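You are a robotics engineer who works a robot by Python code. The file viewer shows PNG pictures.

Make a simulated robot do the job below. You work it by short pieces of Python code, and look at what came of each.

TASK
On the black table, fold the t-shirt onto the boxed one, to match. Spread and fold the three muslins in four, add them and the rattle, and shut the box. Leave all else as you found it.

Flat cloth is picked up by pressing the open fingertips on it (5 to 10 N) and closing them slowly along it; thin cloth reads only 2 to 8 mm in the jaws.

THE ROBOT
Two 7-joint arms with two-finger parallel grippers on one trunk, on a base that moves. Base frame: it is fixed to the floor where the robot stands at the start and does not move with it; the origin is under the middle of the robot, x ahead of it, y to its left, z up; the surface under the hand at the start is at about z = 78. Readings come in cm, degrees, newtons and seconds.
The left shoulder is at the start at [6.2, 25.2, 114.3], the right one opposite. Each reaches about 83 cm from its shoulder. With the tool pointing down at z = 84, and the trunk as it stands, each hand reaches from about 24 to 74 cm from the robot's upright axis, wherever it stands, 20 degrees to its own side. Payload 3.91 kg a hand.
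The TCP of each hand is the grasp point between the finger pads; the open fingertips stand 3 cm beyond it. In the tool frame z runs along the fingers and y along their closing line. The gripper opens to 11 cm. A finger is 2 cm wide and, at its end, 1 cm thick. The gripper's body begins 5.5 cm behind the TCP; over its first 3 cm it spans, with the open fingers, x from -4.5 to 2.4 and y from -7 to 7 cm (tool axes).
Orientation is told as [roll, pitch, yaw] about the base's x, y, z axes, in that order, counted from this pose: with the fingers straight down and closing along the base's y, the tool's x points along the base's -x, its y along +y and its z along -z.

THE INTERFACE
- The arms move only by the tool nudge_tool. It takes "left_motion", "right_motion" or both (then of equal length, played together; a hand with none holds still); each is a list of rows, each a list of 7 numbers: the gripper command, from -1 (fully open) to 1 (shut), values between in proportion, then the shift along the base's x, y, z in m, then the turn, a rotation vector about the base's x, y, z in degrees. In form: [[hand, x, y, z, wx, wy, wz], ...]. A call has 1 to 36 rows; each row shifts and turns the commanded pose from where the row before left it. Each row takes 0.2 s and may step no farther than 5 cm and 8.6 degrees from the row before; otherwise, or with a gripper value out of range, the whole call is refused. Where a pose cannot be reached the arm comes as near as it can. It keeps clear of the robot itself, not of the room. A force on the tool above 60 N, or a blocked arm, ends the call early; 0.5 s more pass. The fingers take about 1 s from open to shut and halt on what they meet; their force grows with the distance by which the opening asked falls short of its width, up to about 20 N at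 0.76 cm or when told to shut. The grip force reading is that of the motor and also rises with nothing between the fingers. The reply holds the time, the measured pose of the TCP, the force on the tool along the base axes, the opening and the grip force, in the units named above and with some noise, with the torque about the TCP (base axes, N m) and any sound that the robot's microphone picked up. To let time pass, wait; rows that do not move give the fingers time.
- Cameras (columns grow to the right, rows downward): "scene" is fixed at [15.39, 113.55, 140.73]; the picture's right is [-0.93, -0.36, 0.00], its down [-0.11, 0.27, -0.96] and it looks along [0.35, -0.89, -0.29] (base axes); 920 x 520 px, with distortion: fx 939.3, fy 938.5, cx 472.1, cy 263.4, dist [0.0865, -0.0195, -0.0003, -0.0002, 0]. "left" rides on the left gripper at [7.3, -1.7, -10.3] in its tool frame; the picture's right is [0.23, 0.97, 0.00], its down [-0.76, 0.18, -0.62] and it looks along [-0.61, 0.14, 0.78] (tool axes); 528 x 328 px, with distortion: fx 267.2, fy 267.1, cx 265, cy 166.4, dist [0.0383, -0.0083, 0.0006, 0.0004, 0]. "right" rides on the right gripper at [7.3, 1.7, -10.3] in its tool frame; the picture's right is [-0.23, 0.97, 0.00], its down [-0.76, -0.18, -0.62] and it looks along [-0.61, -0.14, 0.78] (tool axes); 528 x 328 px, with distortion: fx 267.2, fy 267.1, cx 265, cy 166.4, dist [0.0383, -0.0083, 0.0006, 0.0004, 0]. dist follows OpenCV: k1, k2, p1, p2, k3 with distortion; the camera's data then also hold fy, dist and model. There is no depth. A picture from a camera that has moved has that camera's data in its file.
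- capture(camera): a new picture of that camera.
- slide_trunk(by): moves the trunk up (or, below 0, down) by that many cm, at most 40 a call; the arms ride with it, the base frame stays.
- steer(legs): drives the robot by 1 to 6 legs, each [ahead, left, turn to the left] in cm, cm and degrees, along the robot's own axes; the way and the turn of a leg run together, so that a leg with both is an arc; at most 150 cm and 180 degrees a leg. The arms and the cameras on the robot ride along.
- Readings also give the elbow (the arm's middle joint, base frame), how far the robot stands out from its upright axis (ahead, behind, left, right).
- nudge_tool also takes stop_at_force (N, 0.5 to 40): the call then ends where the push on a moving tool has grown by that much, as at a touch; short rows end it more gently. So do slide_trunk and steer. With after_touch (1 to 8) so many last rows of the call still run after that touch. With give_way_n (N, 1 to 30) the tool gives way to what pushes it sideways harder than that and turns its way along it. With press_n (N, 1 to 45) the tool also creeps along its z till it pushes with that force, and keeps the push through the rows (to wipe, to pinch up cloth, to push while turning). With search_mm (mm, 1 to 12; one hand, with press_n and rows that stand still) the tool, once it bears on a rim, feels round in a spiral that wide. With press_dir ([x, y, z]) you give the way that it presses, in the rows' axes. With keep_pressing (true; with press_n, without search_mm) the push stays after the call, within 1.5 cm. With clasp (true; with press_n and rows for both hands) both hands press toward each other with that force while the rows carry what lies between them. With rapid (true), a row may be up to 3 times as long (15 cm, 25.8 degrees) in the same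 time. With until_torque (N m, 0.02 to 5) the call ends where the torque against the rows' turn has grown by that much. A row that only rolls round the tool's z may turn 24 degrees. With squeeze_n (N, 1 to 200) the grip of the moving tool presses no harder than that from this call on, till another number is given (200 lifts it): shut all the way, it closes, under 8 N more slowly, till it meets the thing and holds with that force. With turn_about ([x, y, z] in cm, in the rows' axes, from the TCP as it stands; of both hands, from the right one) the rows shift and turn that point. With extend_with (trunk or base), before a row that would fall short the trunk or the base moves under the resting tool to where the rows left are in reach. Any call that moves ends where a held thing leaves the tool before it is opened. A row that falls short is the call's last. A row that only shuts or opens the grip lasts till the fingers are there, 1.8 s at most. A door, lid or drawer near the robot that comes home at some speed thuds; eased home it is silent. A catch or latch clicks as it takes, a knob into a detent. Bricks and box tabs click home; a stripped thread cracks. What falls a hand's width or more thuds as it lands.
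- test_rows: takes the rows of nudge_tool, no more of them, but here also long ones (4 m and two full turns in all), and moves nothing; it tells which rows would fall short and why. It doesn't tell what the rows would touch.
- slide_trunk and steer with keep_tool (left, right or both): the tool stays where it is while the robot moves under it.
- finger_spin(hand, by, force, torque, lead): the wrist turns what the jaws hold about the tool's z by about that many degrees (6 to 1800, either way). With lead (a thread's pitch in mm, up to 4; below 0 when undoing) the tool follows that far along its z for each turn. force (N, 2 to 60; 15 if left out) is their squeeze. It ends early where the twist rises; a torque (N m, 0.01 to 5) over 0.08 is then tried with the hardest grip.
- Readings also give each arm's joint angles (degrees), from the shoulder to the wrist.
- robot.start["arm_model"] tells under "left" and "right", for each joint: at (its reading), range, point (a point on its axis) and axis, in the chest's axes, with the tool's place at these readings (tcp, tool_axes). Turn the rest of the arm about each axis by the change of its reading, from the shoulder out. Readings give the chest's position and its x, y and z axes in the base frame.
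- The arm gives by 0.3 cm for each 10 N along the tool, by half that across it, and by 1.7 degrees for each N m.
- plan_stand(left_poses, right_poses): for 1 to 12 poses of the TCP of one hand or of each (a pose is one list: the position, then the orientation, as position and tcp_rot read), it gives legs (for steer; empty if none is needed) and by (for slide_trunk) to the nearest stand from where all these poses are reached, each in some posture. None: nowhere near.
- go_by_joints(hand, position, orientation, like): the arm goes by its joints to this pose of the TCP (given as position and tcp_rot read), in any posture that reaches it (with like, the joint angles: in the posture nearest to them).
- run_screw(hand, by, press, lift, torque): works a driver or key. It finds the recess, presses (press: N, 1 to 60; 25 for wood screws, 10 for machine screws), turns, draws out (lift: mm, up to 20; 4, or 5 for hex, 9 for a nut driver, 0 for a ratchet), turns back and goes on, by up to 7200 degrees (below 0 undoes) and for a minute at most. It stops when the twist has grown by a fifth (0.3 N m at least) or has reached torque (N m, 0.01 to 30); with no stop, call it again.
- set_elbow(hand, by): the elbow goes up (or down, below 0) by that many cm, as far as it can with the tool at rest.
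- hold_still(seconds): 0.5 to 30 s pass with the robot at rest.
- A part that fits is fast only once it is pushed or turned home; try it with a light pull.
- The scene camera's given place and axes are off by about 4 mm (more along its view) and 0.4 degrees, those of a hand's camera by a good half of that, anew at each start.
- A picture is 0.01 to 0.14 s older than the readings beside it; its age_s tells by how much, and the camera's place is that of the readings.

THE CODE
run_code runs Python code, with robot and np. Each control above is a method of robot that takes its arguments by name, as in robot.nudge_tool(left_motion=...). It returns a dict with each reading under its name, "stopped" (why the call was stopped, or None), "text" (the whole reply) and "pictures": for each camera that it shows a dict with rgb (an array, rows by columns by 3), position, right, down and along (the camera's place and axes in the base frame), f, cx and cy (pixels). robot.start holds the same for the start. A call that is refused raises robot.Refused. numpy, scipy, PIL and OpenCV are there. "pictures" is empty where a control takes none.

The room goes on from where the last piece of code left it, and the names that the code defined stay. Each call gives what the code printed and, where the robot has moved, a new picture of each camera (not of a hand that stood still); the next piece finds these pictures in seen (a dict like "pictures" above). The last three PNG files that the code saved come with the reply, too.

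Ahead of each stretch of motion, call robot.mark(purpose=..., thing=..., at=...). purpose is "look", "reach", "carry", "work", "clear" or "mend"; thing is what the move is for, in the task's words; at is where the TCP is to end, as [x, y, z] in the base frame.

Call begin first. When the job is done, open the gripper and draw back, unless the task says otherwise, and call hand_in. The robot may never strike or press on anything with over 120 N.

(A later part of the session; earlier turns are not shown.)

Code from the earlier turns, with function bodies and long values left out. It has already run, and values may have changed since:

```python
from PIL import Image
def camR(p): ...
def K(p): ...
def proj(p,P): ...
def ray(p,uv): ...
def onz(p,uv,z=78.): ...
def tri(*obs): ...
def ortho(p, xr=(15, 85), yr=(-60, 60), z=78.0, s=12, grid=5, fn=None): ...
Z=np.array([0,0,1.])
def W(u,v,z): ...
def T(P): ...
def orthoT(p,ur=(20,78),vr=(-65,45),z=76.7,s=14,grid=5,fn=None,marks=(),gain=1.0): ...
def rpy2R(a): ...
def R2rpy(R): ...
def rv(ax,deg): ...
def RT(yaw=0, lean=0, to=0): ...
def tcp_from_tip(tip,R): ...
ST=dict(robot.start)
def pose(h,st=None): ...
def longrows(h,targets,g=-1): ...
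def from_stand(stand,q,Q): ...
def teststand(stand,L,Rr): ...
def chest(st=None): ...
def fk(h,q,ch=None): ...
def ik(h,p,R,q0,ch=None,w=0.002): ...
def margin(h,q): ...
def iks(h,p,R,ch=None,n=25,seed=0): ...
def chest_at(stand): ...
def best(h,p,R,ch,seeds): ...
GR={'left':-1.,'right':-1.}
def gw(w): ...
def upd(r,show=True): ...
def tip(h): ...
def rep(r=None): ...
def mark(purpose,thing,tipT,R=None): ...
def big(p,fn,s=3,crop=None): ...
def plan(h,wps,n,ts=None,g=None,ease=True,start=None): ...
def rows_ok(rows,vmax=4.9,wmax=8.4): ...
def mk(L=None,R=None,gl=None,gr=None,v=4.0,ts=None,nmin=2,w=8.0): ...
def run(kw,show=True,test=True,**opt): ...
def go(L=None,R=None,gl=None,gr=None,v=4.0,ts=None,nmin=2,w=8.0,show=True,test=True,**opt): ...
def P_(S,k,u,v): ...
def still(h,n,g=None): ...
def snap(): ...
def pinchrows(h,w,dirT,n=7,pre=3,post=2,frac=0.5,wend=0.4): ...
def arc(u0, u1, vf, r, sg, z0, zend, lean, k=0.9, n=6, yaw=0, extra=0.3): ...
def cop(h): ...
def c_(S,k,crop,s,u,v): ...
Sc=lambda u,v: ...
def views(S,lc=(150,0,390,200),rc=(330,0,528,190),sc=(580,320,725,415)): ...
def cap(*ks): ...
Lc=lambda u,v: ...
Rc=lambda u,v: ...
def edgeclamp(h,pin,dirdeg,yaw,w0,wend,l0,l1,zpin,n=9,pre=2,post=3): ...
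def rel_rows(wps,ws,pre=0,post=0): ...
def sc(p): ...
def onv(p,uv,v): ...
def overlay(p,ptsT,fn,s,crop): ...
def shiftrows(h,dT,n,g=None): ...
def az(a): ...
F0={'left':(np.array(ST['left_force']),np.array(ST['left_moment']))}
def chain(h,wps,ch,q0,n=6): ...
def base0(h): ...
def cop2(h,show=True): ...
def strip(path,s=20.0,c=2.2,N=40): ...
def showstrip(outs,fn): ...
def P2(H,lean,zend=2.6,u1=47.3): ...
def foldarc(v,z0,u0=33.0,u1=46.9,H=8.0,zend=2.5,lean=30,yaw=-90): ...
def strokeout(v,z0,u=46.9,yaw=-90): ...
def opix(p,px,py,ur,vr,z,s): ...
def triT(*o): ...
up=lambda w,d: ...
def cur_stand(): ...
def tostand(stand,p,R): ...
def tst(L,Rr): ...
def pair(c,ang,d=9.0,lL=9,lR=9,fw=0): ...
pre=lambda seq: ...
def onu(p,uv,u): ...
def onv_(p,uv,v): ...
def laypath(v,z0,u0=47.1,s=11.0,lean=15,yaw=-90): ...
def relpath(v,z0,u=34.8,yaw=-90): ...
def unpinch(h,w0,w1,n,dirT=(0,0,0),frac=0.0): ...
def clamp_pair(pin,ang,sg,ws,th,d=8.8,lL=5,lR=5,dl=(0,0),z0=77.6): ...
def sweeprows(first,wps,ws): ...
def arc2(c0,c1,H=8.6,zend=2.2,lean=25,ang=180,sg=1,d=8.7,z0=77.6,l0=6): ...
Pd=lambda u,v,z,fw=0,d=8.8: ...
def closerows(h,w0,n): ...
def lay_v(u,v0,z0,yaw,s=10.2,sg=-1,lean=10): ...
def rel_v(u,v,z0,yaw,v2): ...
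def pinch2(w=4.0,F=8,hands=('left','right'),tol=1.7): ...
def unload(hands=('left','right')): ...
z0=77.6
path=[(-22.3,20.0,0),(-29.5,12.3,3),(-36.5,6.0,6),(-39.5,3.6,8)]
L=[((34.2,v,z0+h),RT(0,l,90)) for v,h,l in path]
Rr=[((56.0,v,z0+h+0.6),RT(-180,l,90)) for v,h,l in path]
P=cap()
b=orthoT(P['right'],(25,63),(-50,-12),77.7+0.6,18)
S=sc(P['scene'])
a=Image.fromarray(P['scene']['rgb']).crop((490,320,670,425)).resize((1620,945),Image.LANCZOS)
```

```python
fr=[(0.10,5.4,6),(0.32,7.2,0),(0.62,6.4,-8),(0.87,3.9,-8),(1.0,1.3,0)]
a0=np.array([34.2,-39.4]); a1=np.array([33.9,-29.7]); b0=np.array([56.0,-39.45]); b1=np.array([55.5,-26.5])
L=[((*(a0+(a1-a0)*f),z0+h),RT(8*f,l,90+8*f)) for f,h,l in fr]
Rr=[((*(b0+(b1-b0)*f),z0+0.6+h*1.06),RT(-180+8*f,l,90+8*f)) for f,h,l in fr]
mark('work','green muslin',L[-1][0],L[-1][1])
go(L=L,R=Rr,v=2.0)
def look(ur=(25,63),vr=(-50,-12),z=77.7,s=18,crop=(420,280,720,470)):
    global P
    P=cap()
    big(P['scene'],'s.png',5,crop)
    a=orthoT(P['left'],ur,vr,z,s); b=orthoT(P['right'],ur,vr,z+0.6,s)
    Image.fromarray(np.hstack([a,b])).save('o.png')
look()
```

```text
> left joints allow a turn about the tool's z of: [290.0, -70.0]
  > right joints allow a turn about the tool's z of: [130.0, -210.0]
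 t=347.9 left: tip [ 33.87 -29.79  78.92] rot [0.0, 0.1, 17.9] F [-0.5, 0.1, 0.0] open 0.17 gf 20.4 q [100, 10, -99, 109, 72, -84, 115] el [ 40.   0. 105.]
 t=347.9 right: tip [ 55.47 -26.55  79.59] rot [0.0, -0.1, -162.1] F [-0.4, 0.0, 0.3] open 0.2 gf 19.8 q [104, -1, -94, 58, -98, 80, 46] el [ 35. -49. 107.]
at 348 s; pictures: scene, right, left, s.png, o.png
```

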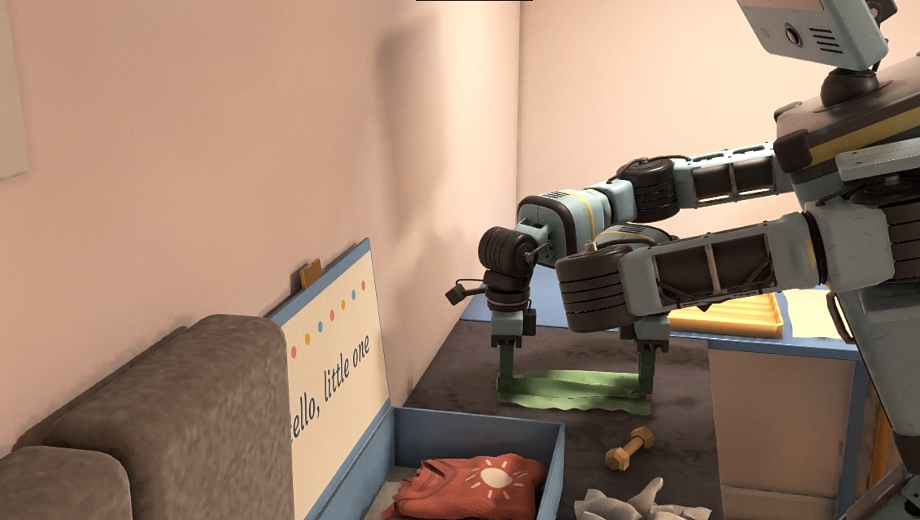

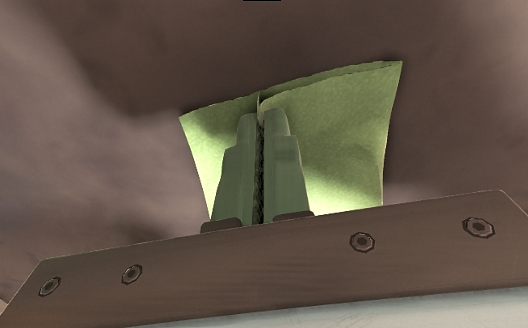

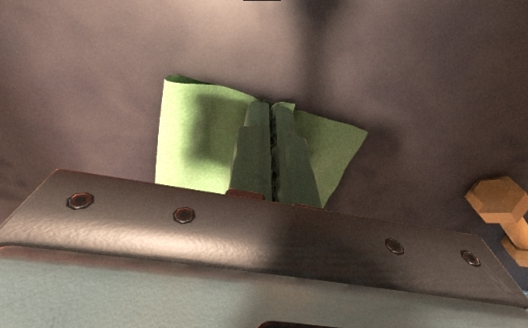

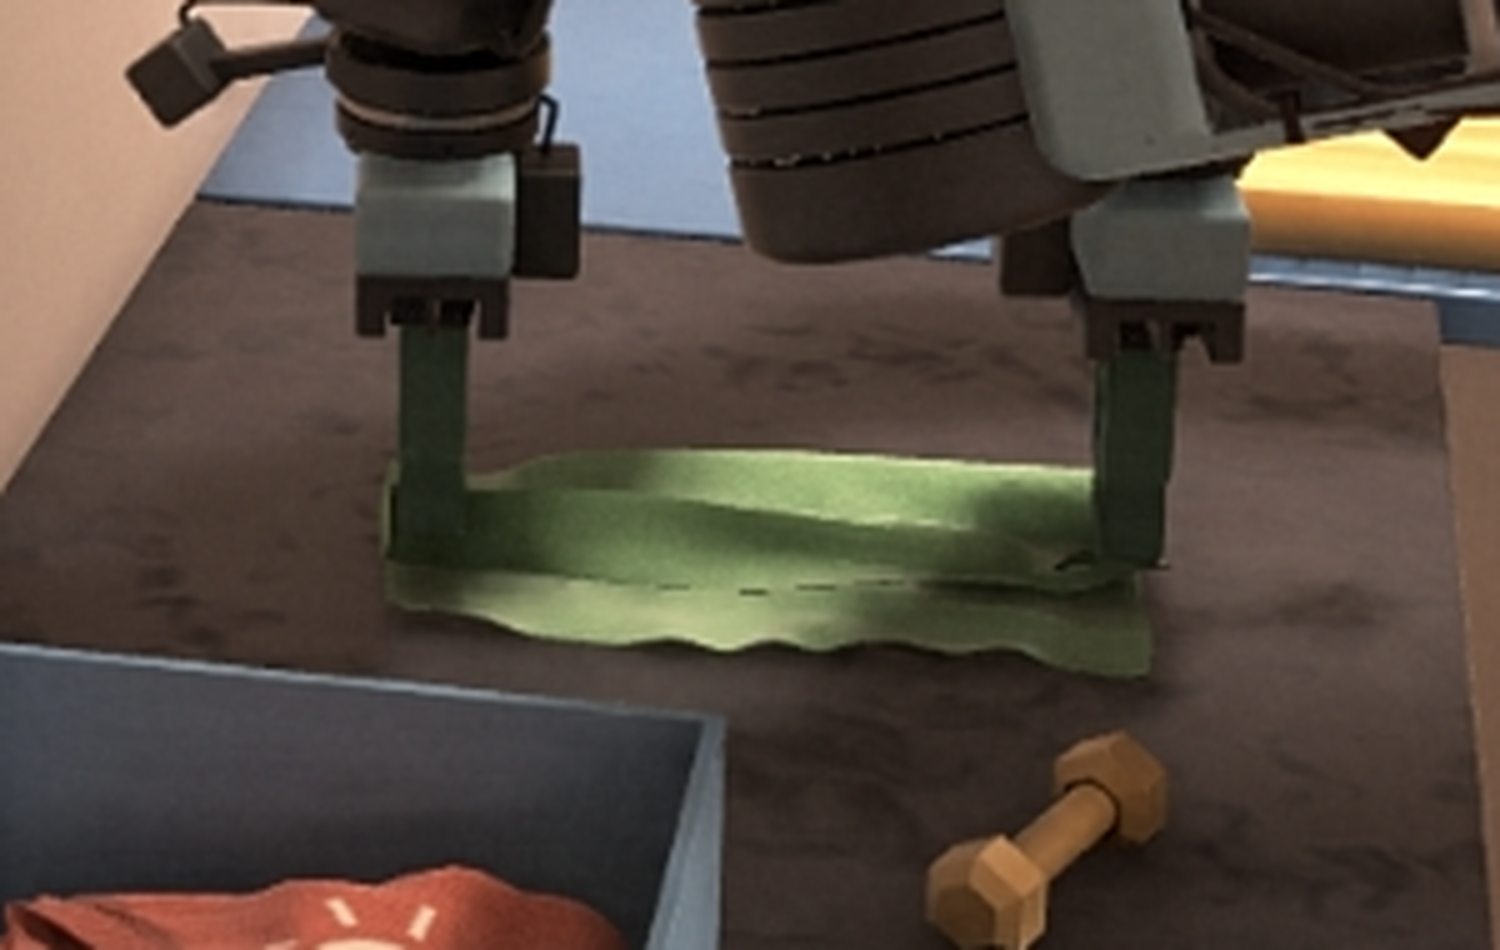

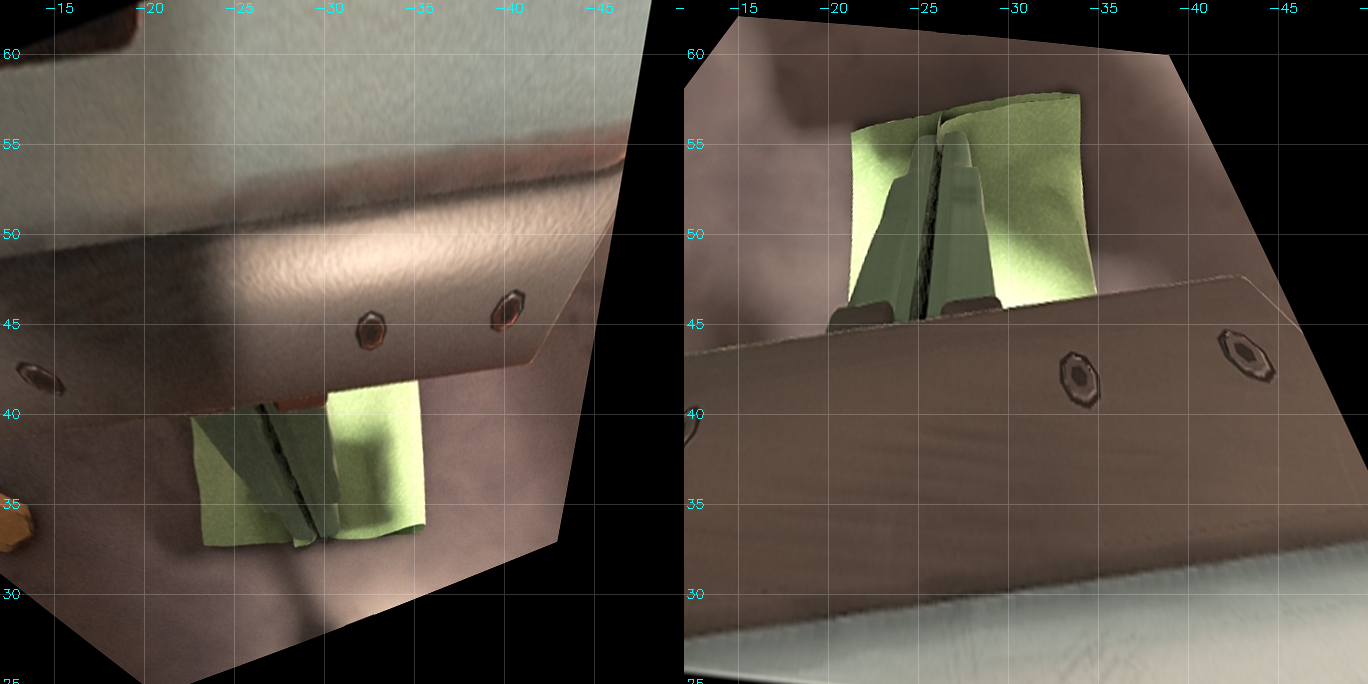

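```python
mark('work','green muslin',(33.6,-27.6,77.8),RT(8))
base0('left');base0('right')
run({'left_motion':shiftrows('left',(0,0,-0.7),1)+still('left',4),'right_motion':shiftrows('right',(0,0,-0.75),1)+still('right',4)},test=False,press_n=4,keep_pressing=True,show=False)
cop2('left');cop2('right')
d=tuple(az(98))
run({'left_motion':unpinch('left',0.2,4.4,7,d,0.5)+still('left',1,4.4),'right_motion':unpinch('right',0.2,3.3,7,d,0.5)+still('right',1,3.3)},test=False,press_n=4)
look()
```

```text
left CoP along tool y (az 98) 0.69 tool x 0.51 F [ 0.6 -0.2  2.6] tip [ 33.9  -29.76  78.07]
code83:3: RuntimeWarning: divide by zero encountered in scalar divide
  c=np.array([-M[1]/F[2],M[0]/F[2],0]); y=T(R[:,1]); x=T(R[:,0])
code83:4: RuntimeWarning: invalid value encountered in matmul
  if show: print(h,'CoP along tool y (az %.0f)'%np.degrees(np.arctan2(y[1],y[0])),round(c@y,2),'tool x',round(c@x,2),'F',F.round(1),'tip',tip(h).round(2))
right CoP along tool y (az -82) nan tool x -inf F [-0.1  0.1  0. ] tip [ 55.45 -26.53  78.42]
code83:5: RuntimeWarning: invalid value encountered in matmul
  return c@y
  > left joints allow a turn about the tool's z of: [290.0, -70.0]
  > right joints allow a turn about the tool's z of: [130.0, -210.0]
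 t=351.1 left: tip [ 33.58 -27.65  77.99] rot [0.1, -0.1, 18.3] F [-0.5, -0.2, -0.1] open 4.37 gf 0.1 q [99, 13, -100, 112, 70, -84, 116] el [ 40.   2. 104.]
 t=351.1 right: tip [ 55.29 -25.06  78.37] rot [-0.2, 0.1, -162.0] F [0.1, -1.0, 3.9] open 3.3 gf 0.1 q [103, -4, -95, 55, -99, 79, 46] el [ 35. -48. 107.]
at 351 s; pictures: scene, right, left, s.png, o.png
```

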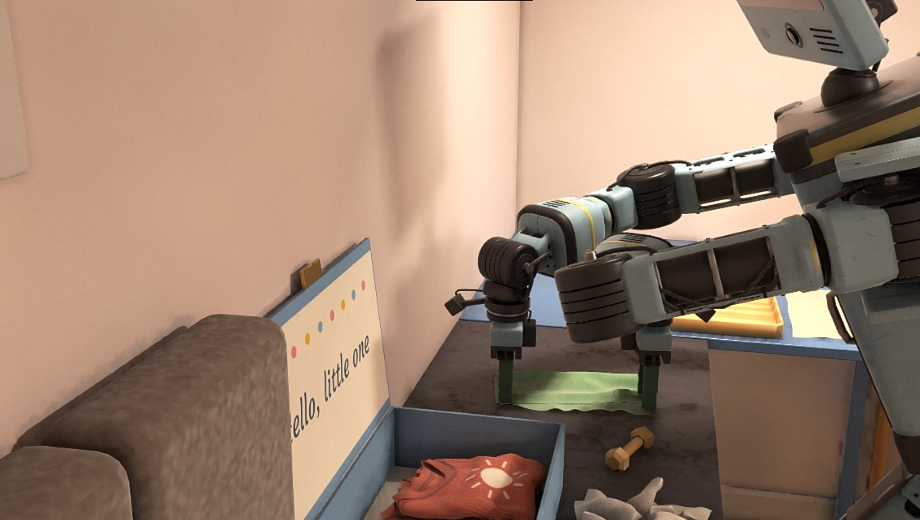

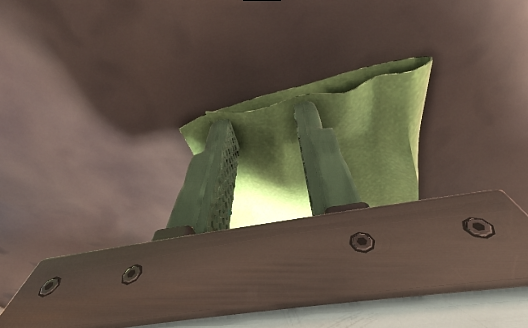

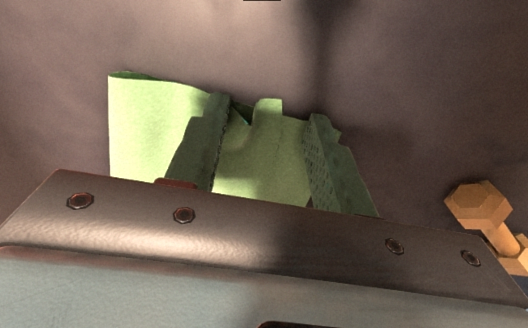

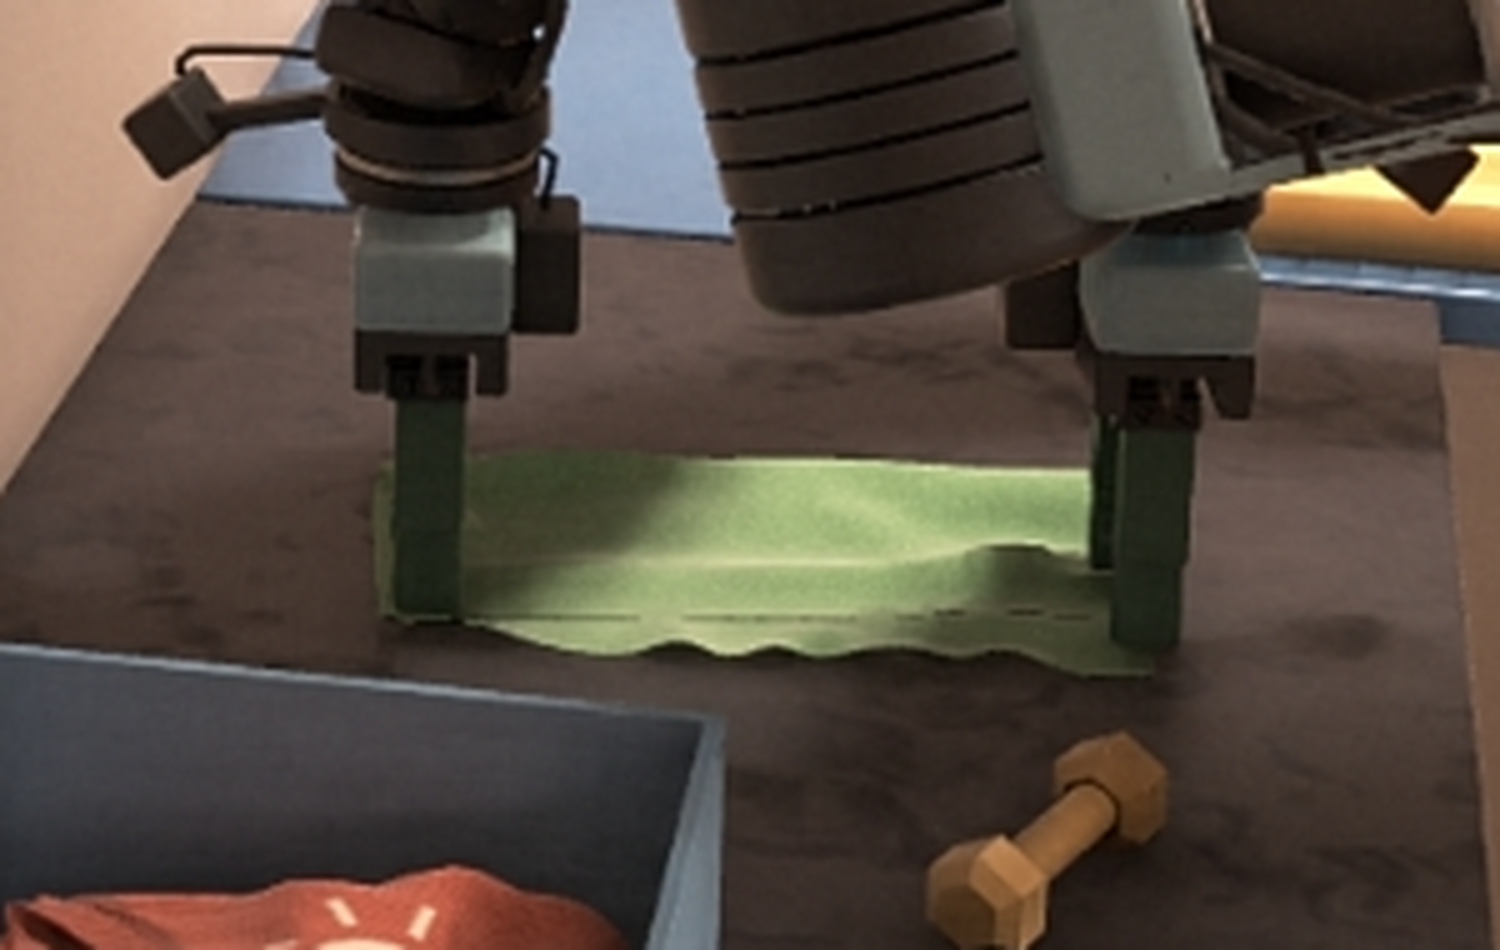

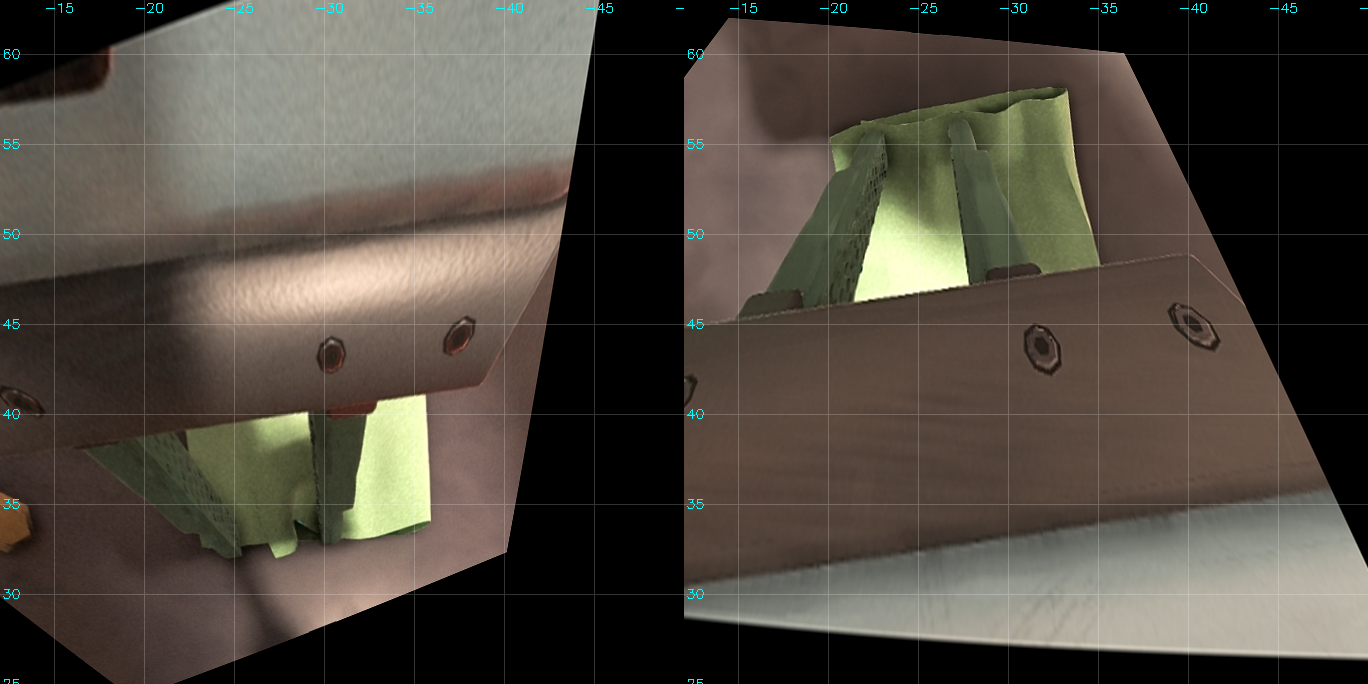

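```python
big(P['left'],'l.png',5,(90,50,400,230))
a=Image.fromarray(P['scene']['rgb']).crop((570,355,680,425)).resize((1540,980),Image.LANCZOS); a.save('s.png')
print(ST['left_force'],ST['left_moment'],F0['left'])
```

```text
[-0.5, -0.2, -0.1] [0.01, -0.06, 0.0] (array([-0.5,  0.1,  0. ]), array([-0.02, -0.07, -0.01]))
at 351 s; pictures: l.png, s.png
```

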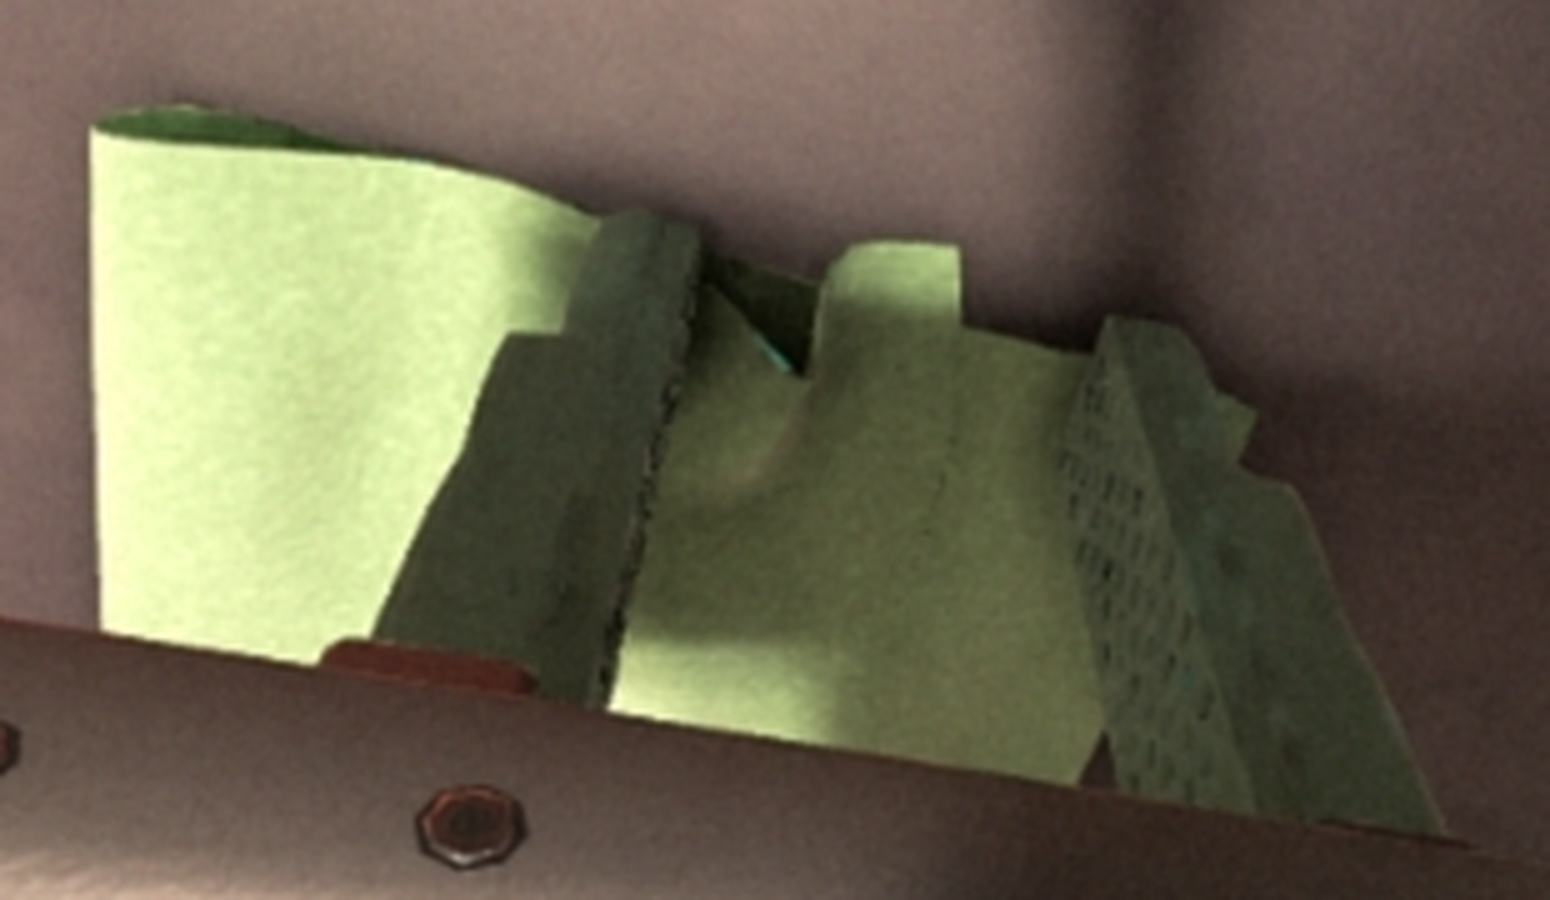

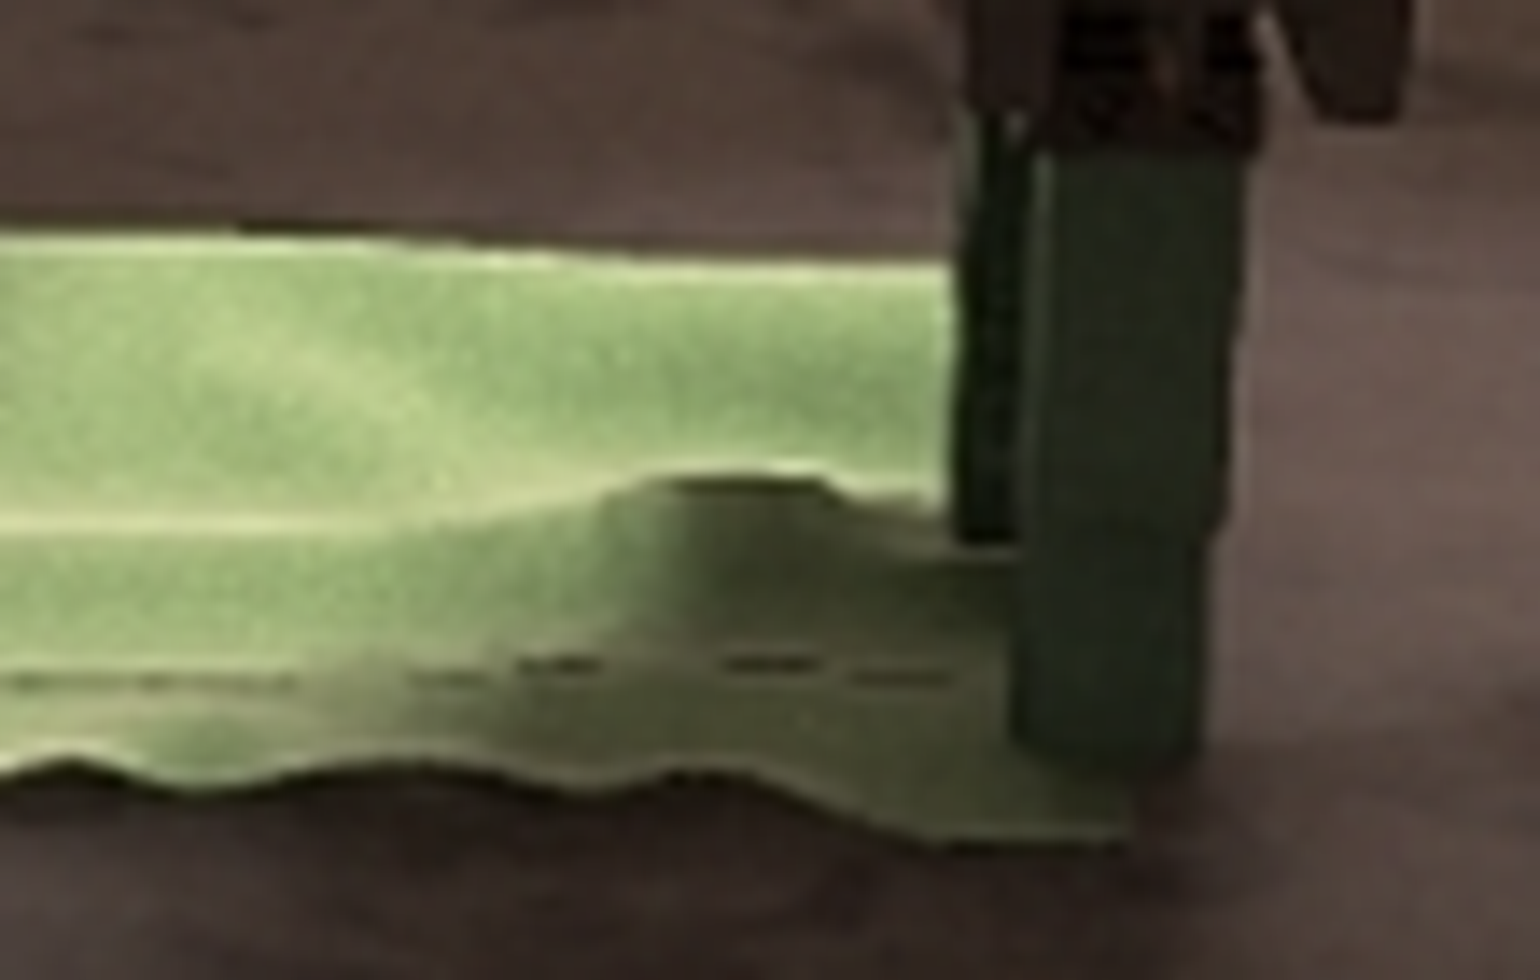

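```python
for px in [(960,250),(950,430),(930,540),(850,245),(805,378),(770,460),(1255,410)]:
    print(px,T(onz(P['left'],(90+px[0]/5,50+px[1]/5),78.0)).round(2))
mark('mend','green muslin',(34.0,-28.8,77.8),RT(8))
go(L=[((33.7,-27.9,79.5),RT(8)),((34.0,-28.8,79.5),RT(8)),((34.0,-28.8,78.3),RT(8))],gl=[(4.4),(1.6),(1.6)] if False else None,v=1.0,test=False,show=False) if False else None
```

```text
(960, 250) [ 31.91 -27.32  78.  ]
(950, 430) [ 33.99 -26.53  78.  ]
(930, 540) [ 35.54 -26.12  78.  ]
(850, 245) [ 32.28 -28.42  78.  ]
(805, 378) [ 33.95 -28.33  78.  ]
(770, 460) [ 35.14 -28.34  78.  ]
(1255, 410) [ 32.47 -23.39  78.  ]
at 351 s; pictures: none, as the robot has not moved
```

```python
mark('mend','green muslin',(34.3,-28.65,77.8),RT(8))
go(L=[((33.8,-27.9,79.2),RT(8)),((34.3,-28.65,79.2),RT(8)),((34.3,-28.65,78.2),RT(8))],gl=[(0,4.4),(0.25,4.4),(0.5,2.0),(1,2.0)],nmin=8,test=False,show=False)
base0('left')
run({'left_motion':still('left',5)},test=False,press_n=6,keep_pressing=True,show=False)
cop2('left')
P=cap('left'); big(P['left'],'l.png',5,(90,50,400,230))
```

```text
left CoP along tool y (az 98) -1.04 tool x -0.17 F [-0.2  2.   7.2] tip [ 34.33 -28.69  77.79]
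at 354 s; pictures: scene, left, l.png
```

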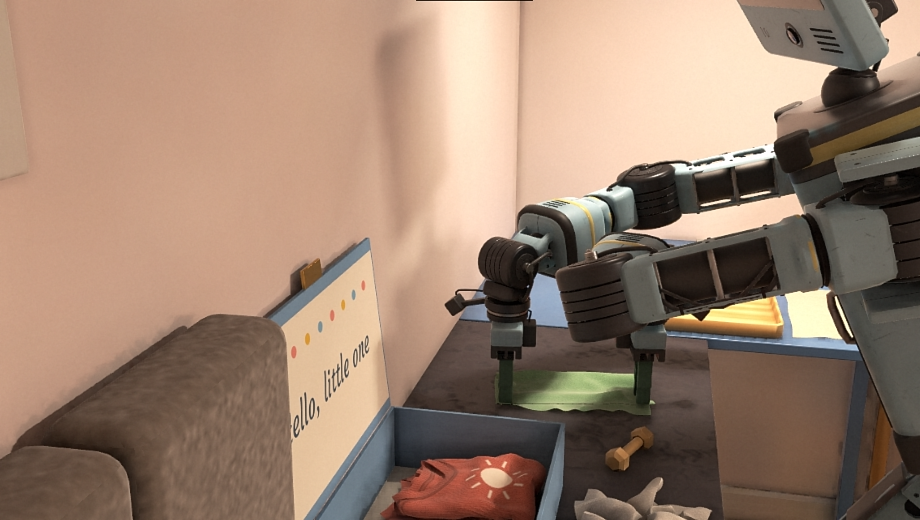

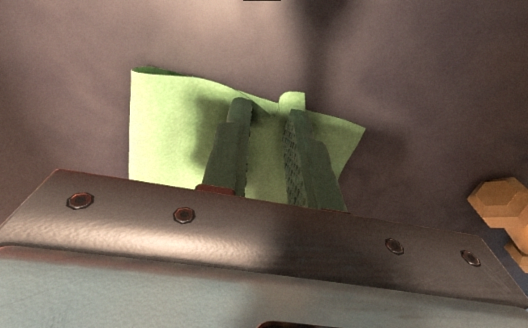

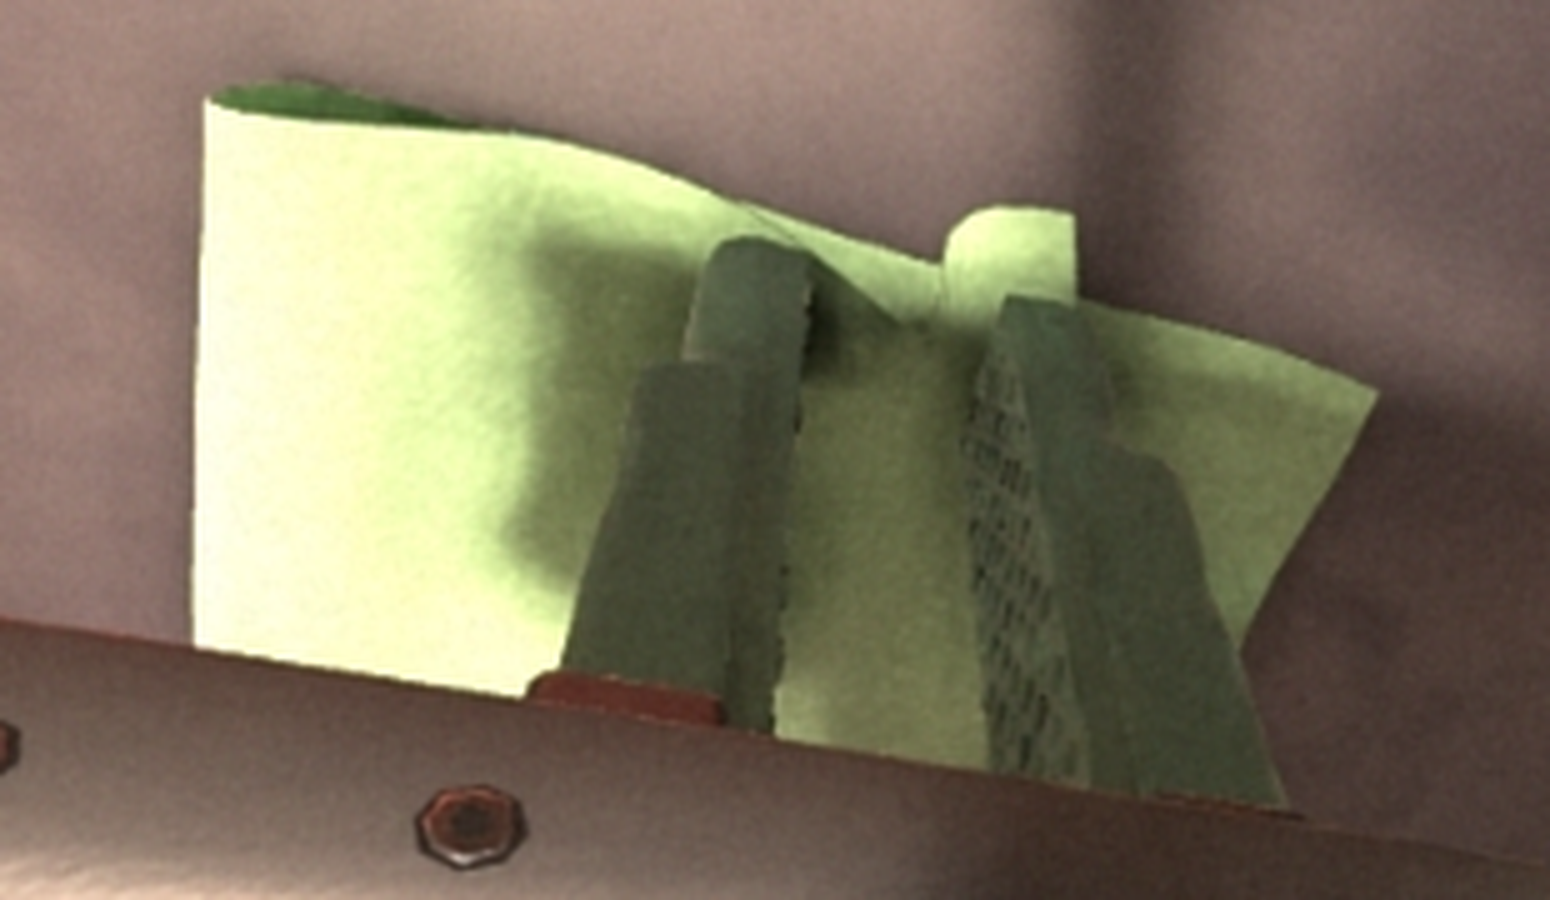

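```python
def tiltrow(h,deg,to,g=None):
    w=np.cross(-Z,W(*az(to)))*deg
    return [[GR[h] if g is None else gw(g),0,0,0]+[float(x) for x in w]]
run({'left_motion':tiltrow('left',0.6,-82)+still('left',1)+unpinch('left',2.0,4.2,5,tuple(az(98)),0.5)+still('left',1,4.2)},test=False,press_n=6,keep_pressing=True)
cop2('left')
look(); big(P['left'],'l.png',5,(90,50,400,230))
```

```text
> left joints allow a turn about the tool's z of: [290.0, -80.0]
 t=356.0 left: tip [ 34.13 -27.68  77.81] rot [-0.7, -0.2, 17.8] F [0.7, -1.8, 6.5] open 4.17 gf 0.1 q [99, 14, -100, 111, 69, -83, 114] el [ 40.   3. 104.]
 t=356.0 right: tip [ 55.28 -25.07  78.37] rot [-0.2, 0.2, -162.0] F [0.3, -0.6, 3.4] open 3.3 gf 0.0 q [103, -4, -95, 55, -99, 79, 46] el [ 35. -48. 107.]
left CoP along tool y (az 98) 3.09 tool x 0.56 F [ 0.9 -1.9  6.6] tip [ 34.13 -27.68  77.81]
at 356 s; pictures: scene, left, s.png, o.png, l.png
```

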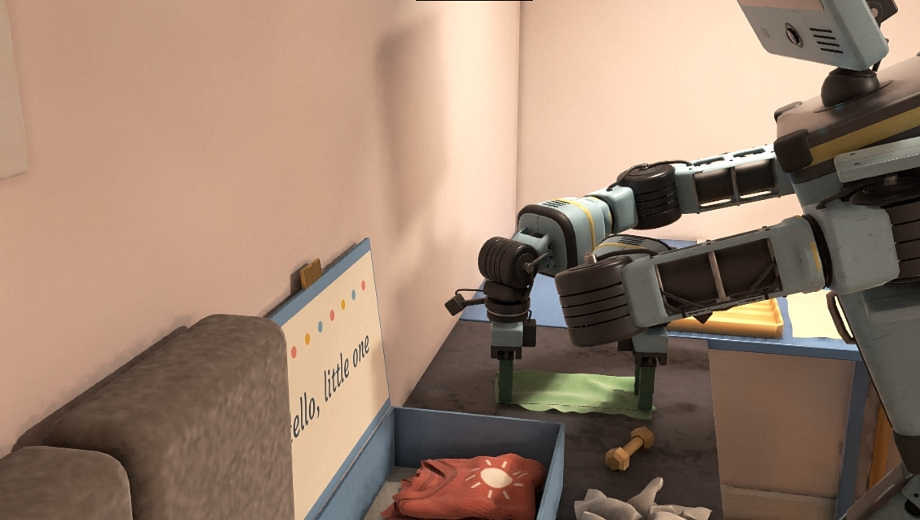

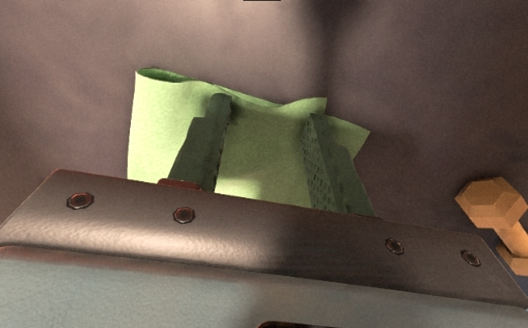

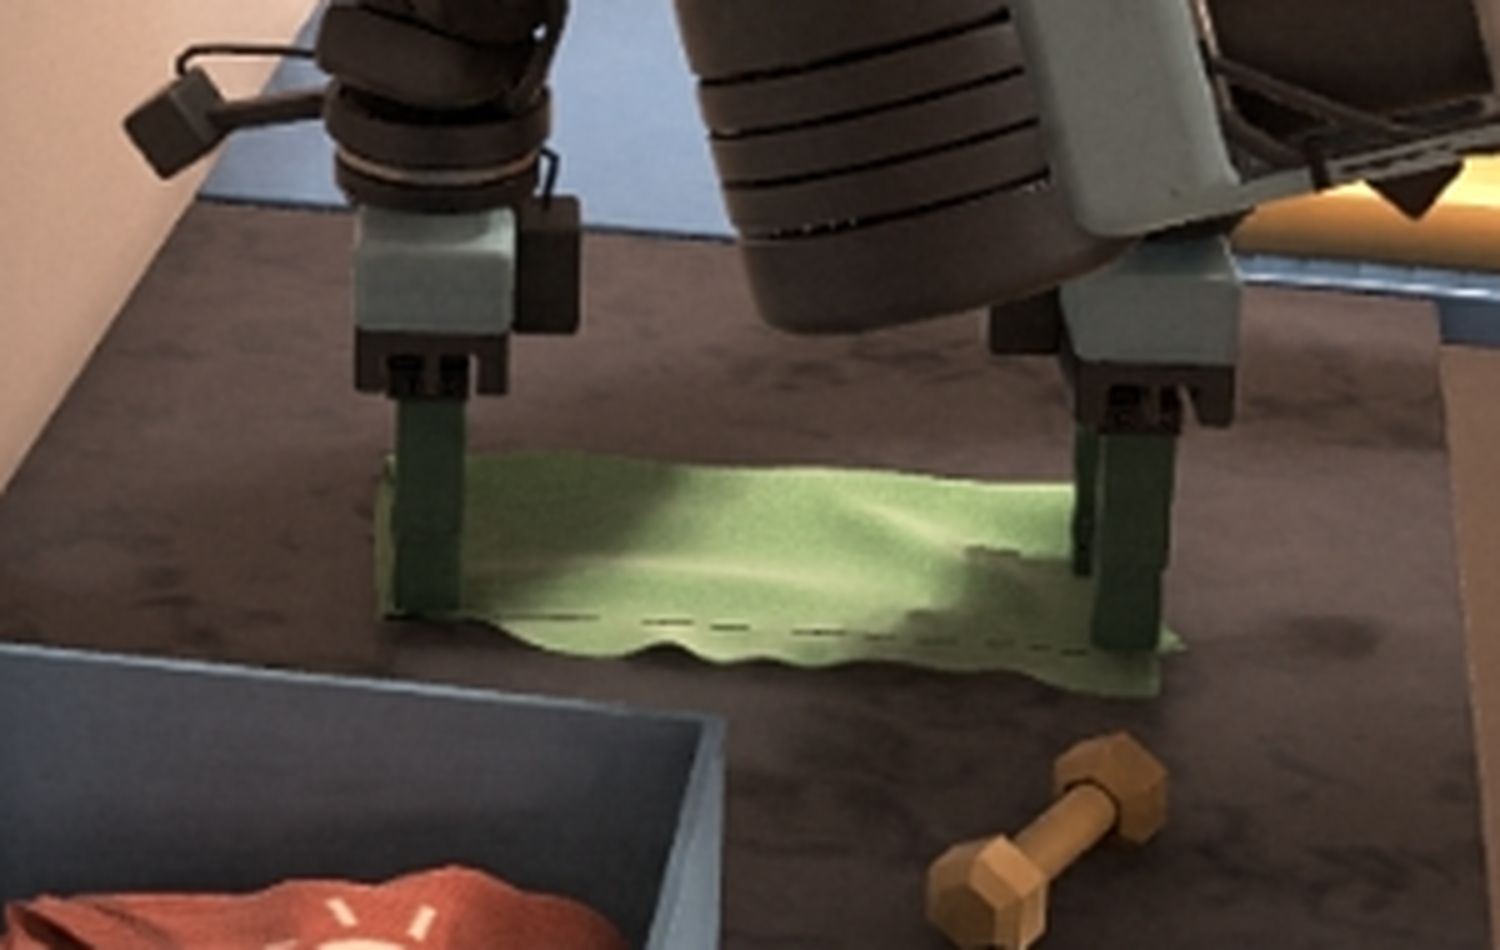

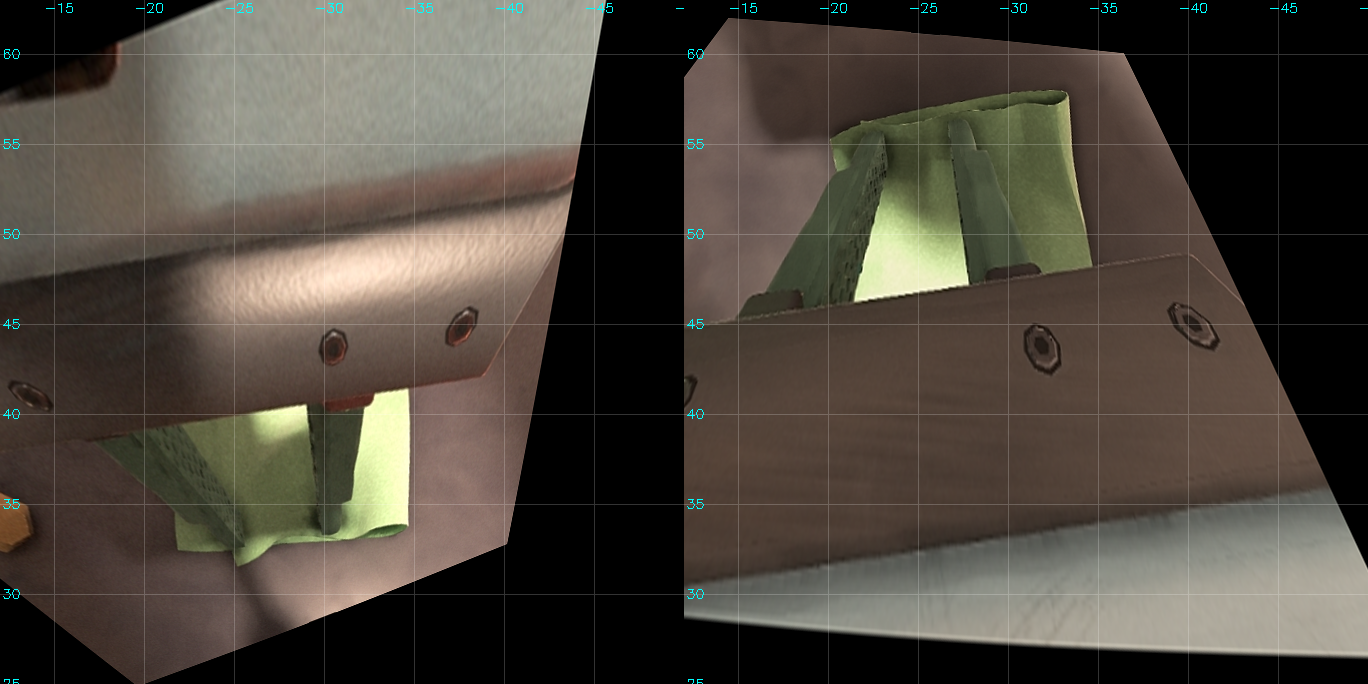

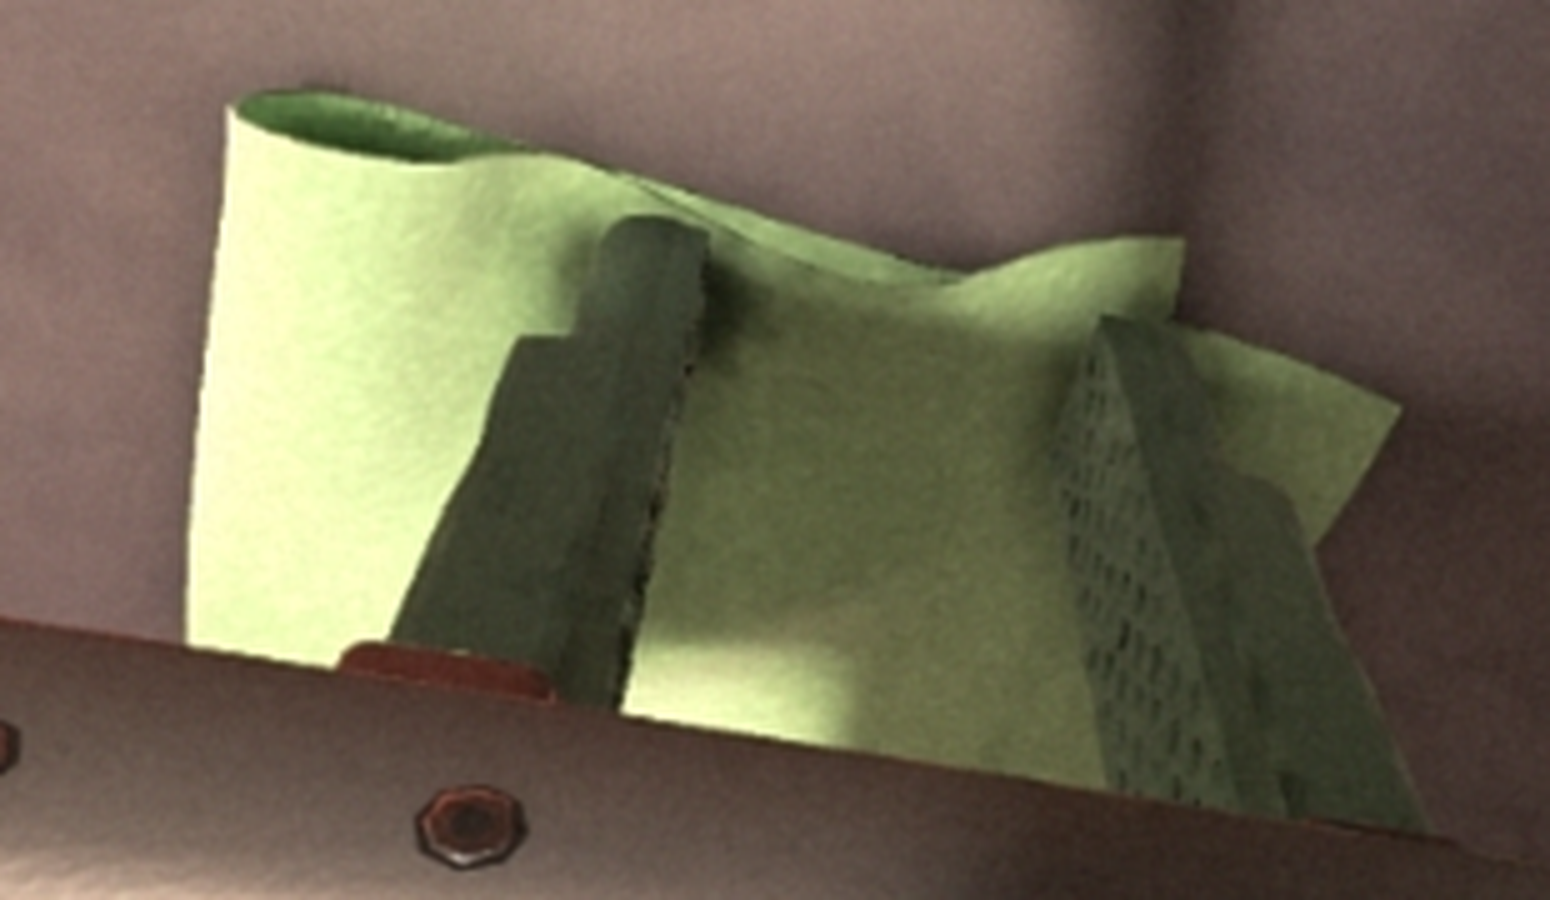

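```python
c=(44.9,-27.7)
L=[((34.15,-27.6,80.0),RT(6))]; Rr=[((55.2,-25.1,80.6),RT(-174))]
for ang,d,z,l in [(145,16.5,82.5,3),(96,10.6,81.5,6)]:
    a,b=pair((*c,z),ang,d,l,2,0); L.append(a); Rr.append(b)
print(tst(L,Rr))
mark('reach','green muslin',L[-1][0],L[-1][1])
go(L=L,R=Rr,gl=4.5,gr=[(0,3.3),(0.2,3.3),(0.5,4.5),(1,4.5)],v=3.0)
look(ur=(28,62),vr=(-42,-14),s=24)
```

```text
every row is in reach
  > left joints allow a turn about the tool's z of: [170.0, -170.0]
  > right joints allow a turn about the tool's z of: [20.0, -320.0]
 t=359.7 left: tip [ 44.44 -22.32  81.28] rot [-0.1, -5.7, -74.0] F [-0.5, 0.0, -0.3] open 4.47 gf 0.1 q [109, 26, -102, 106, 80, -72, 4] el [ 40.  10. 110.]
 t=359.7 right: tip [ 45.52 -32.92  81.88] rot [0.1, -2.1, 105.7] F [-0.3, 0.2, -0.6] open 4.51 gf 0.0 q [101, 21, -90, 97, -103, 85, 155] el [ 33. -62. 106.]
at 360 s; pictures: scene, right, left, s.png, o.png
```

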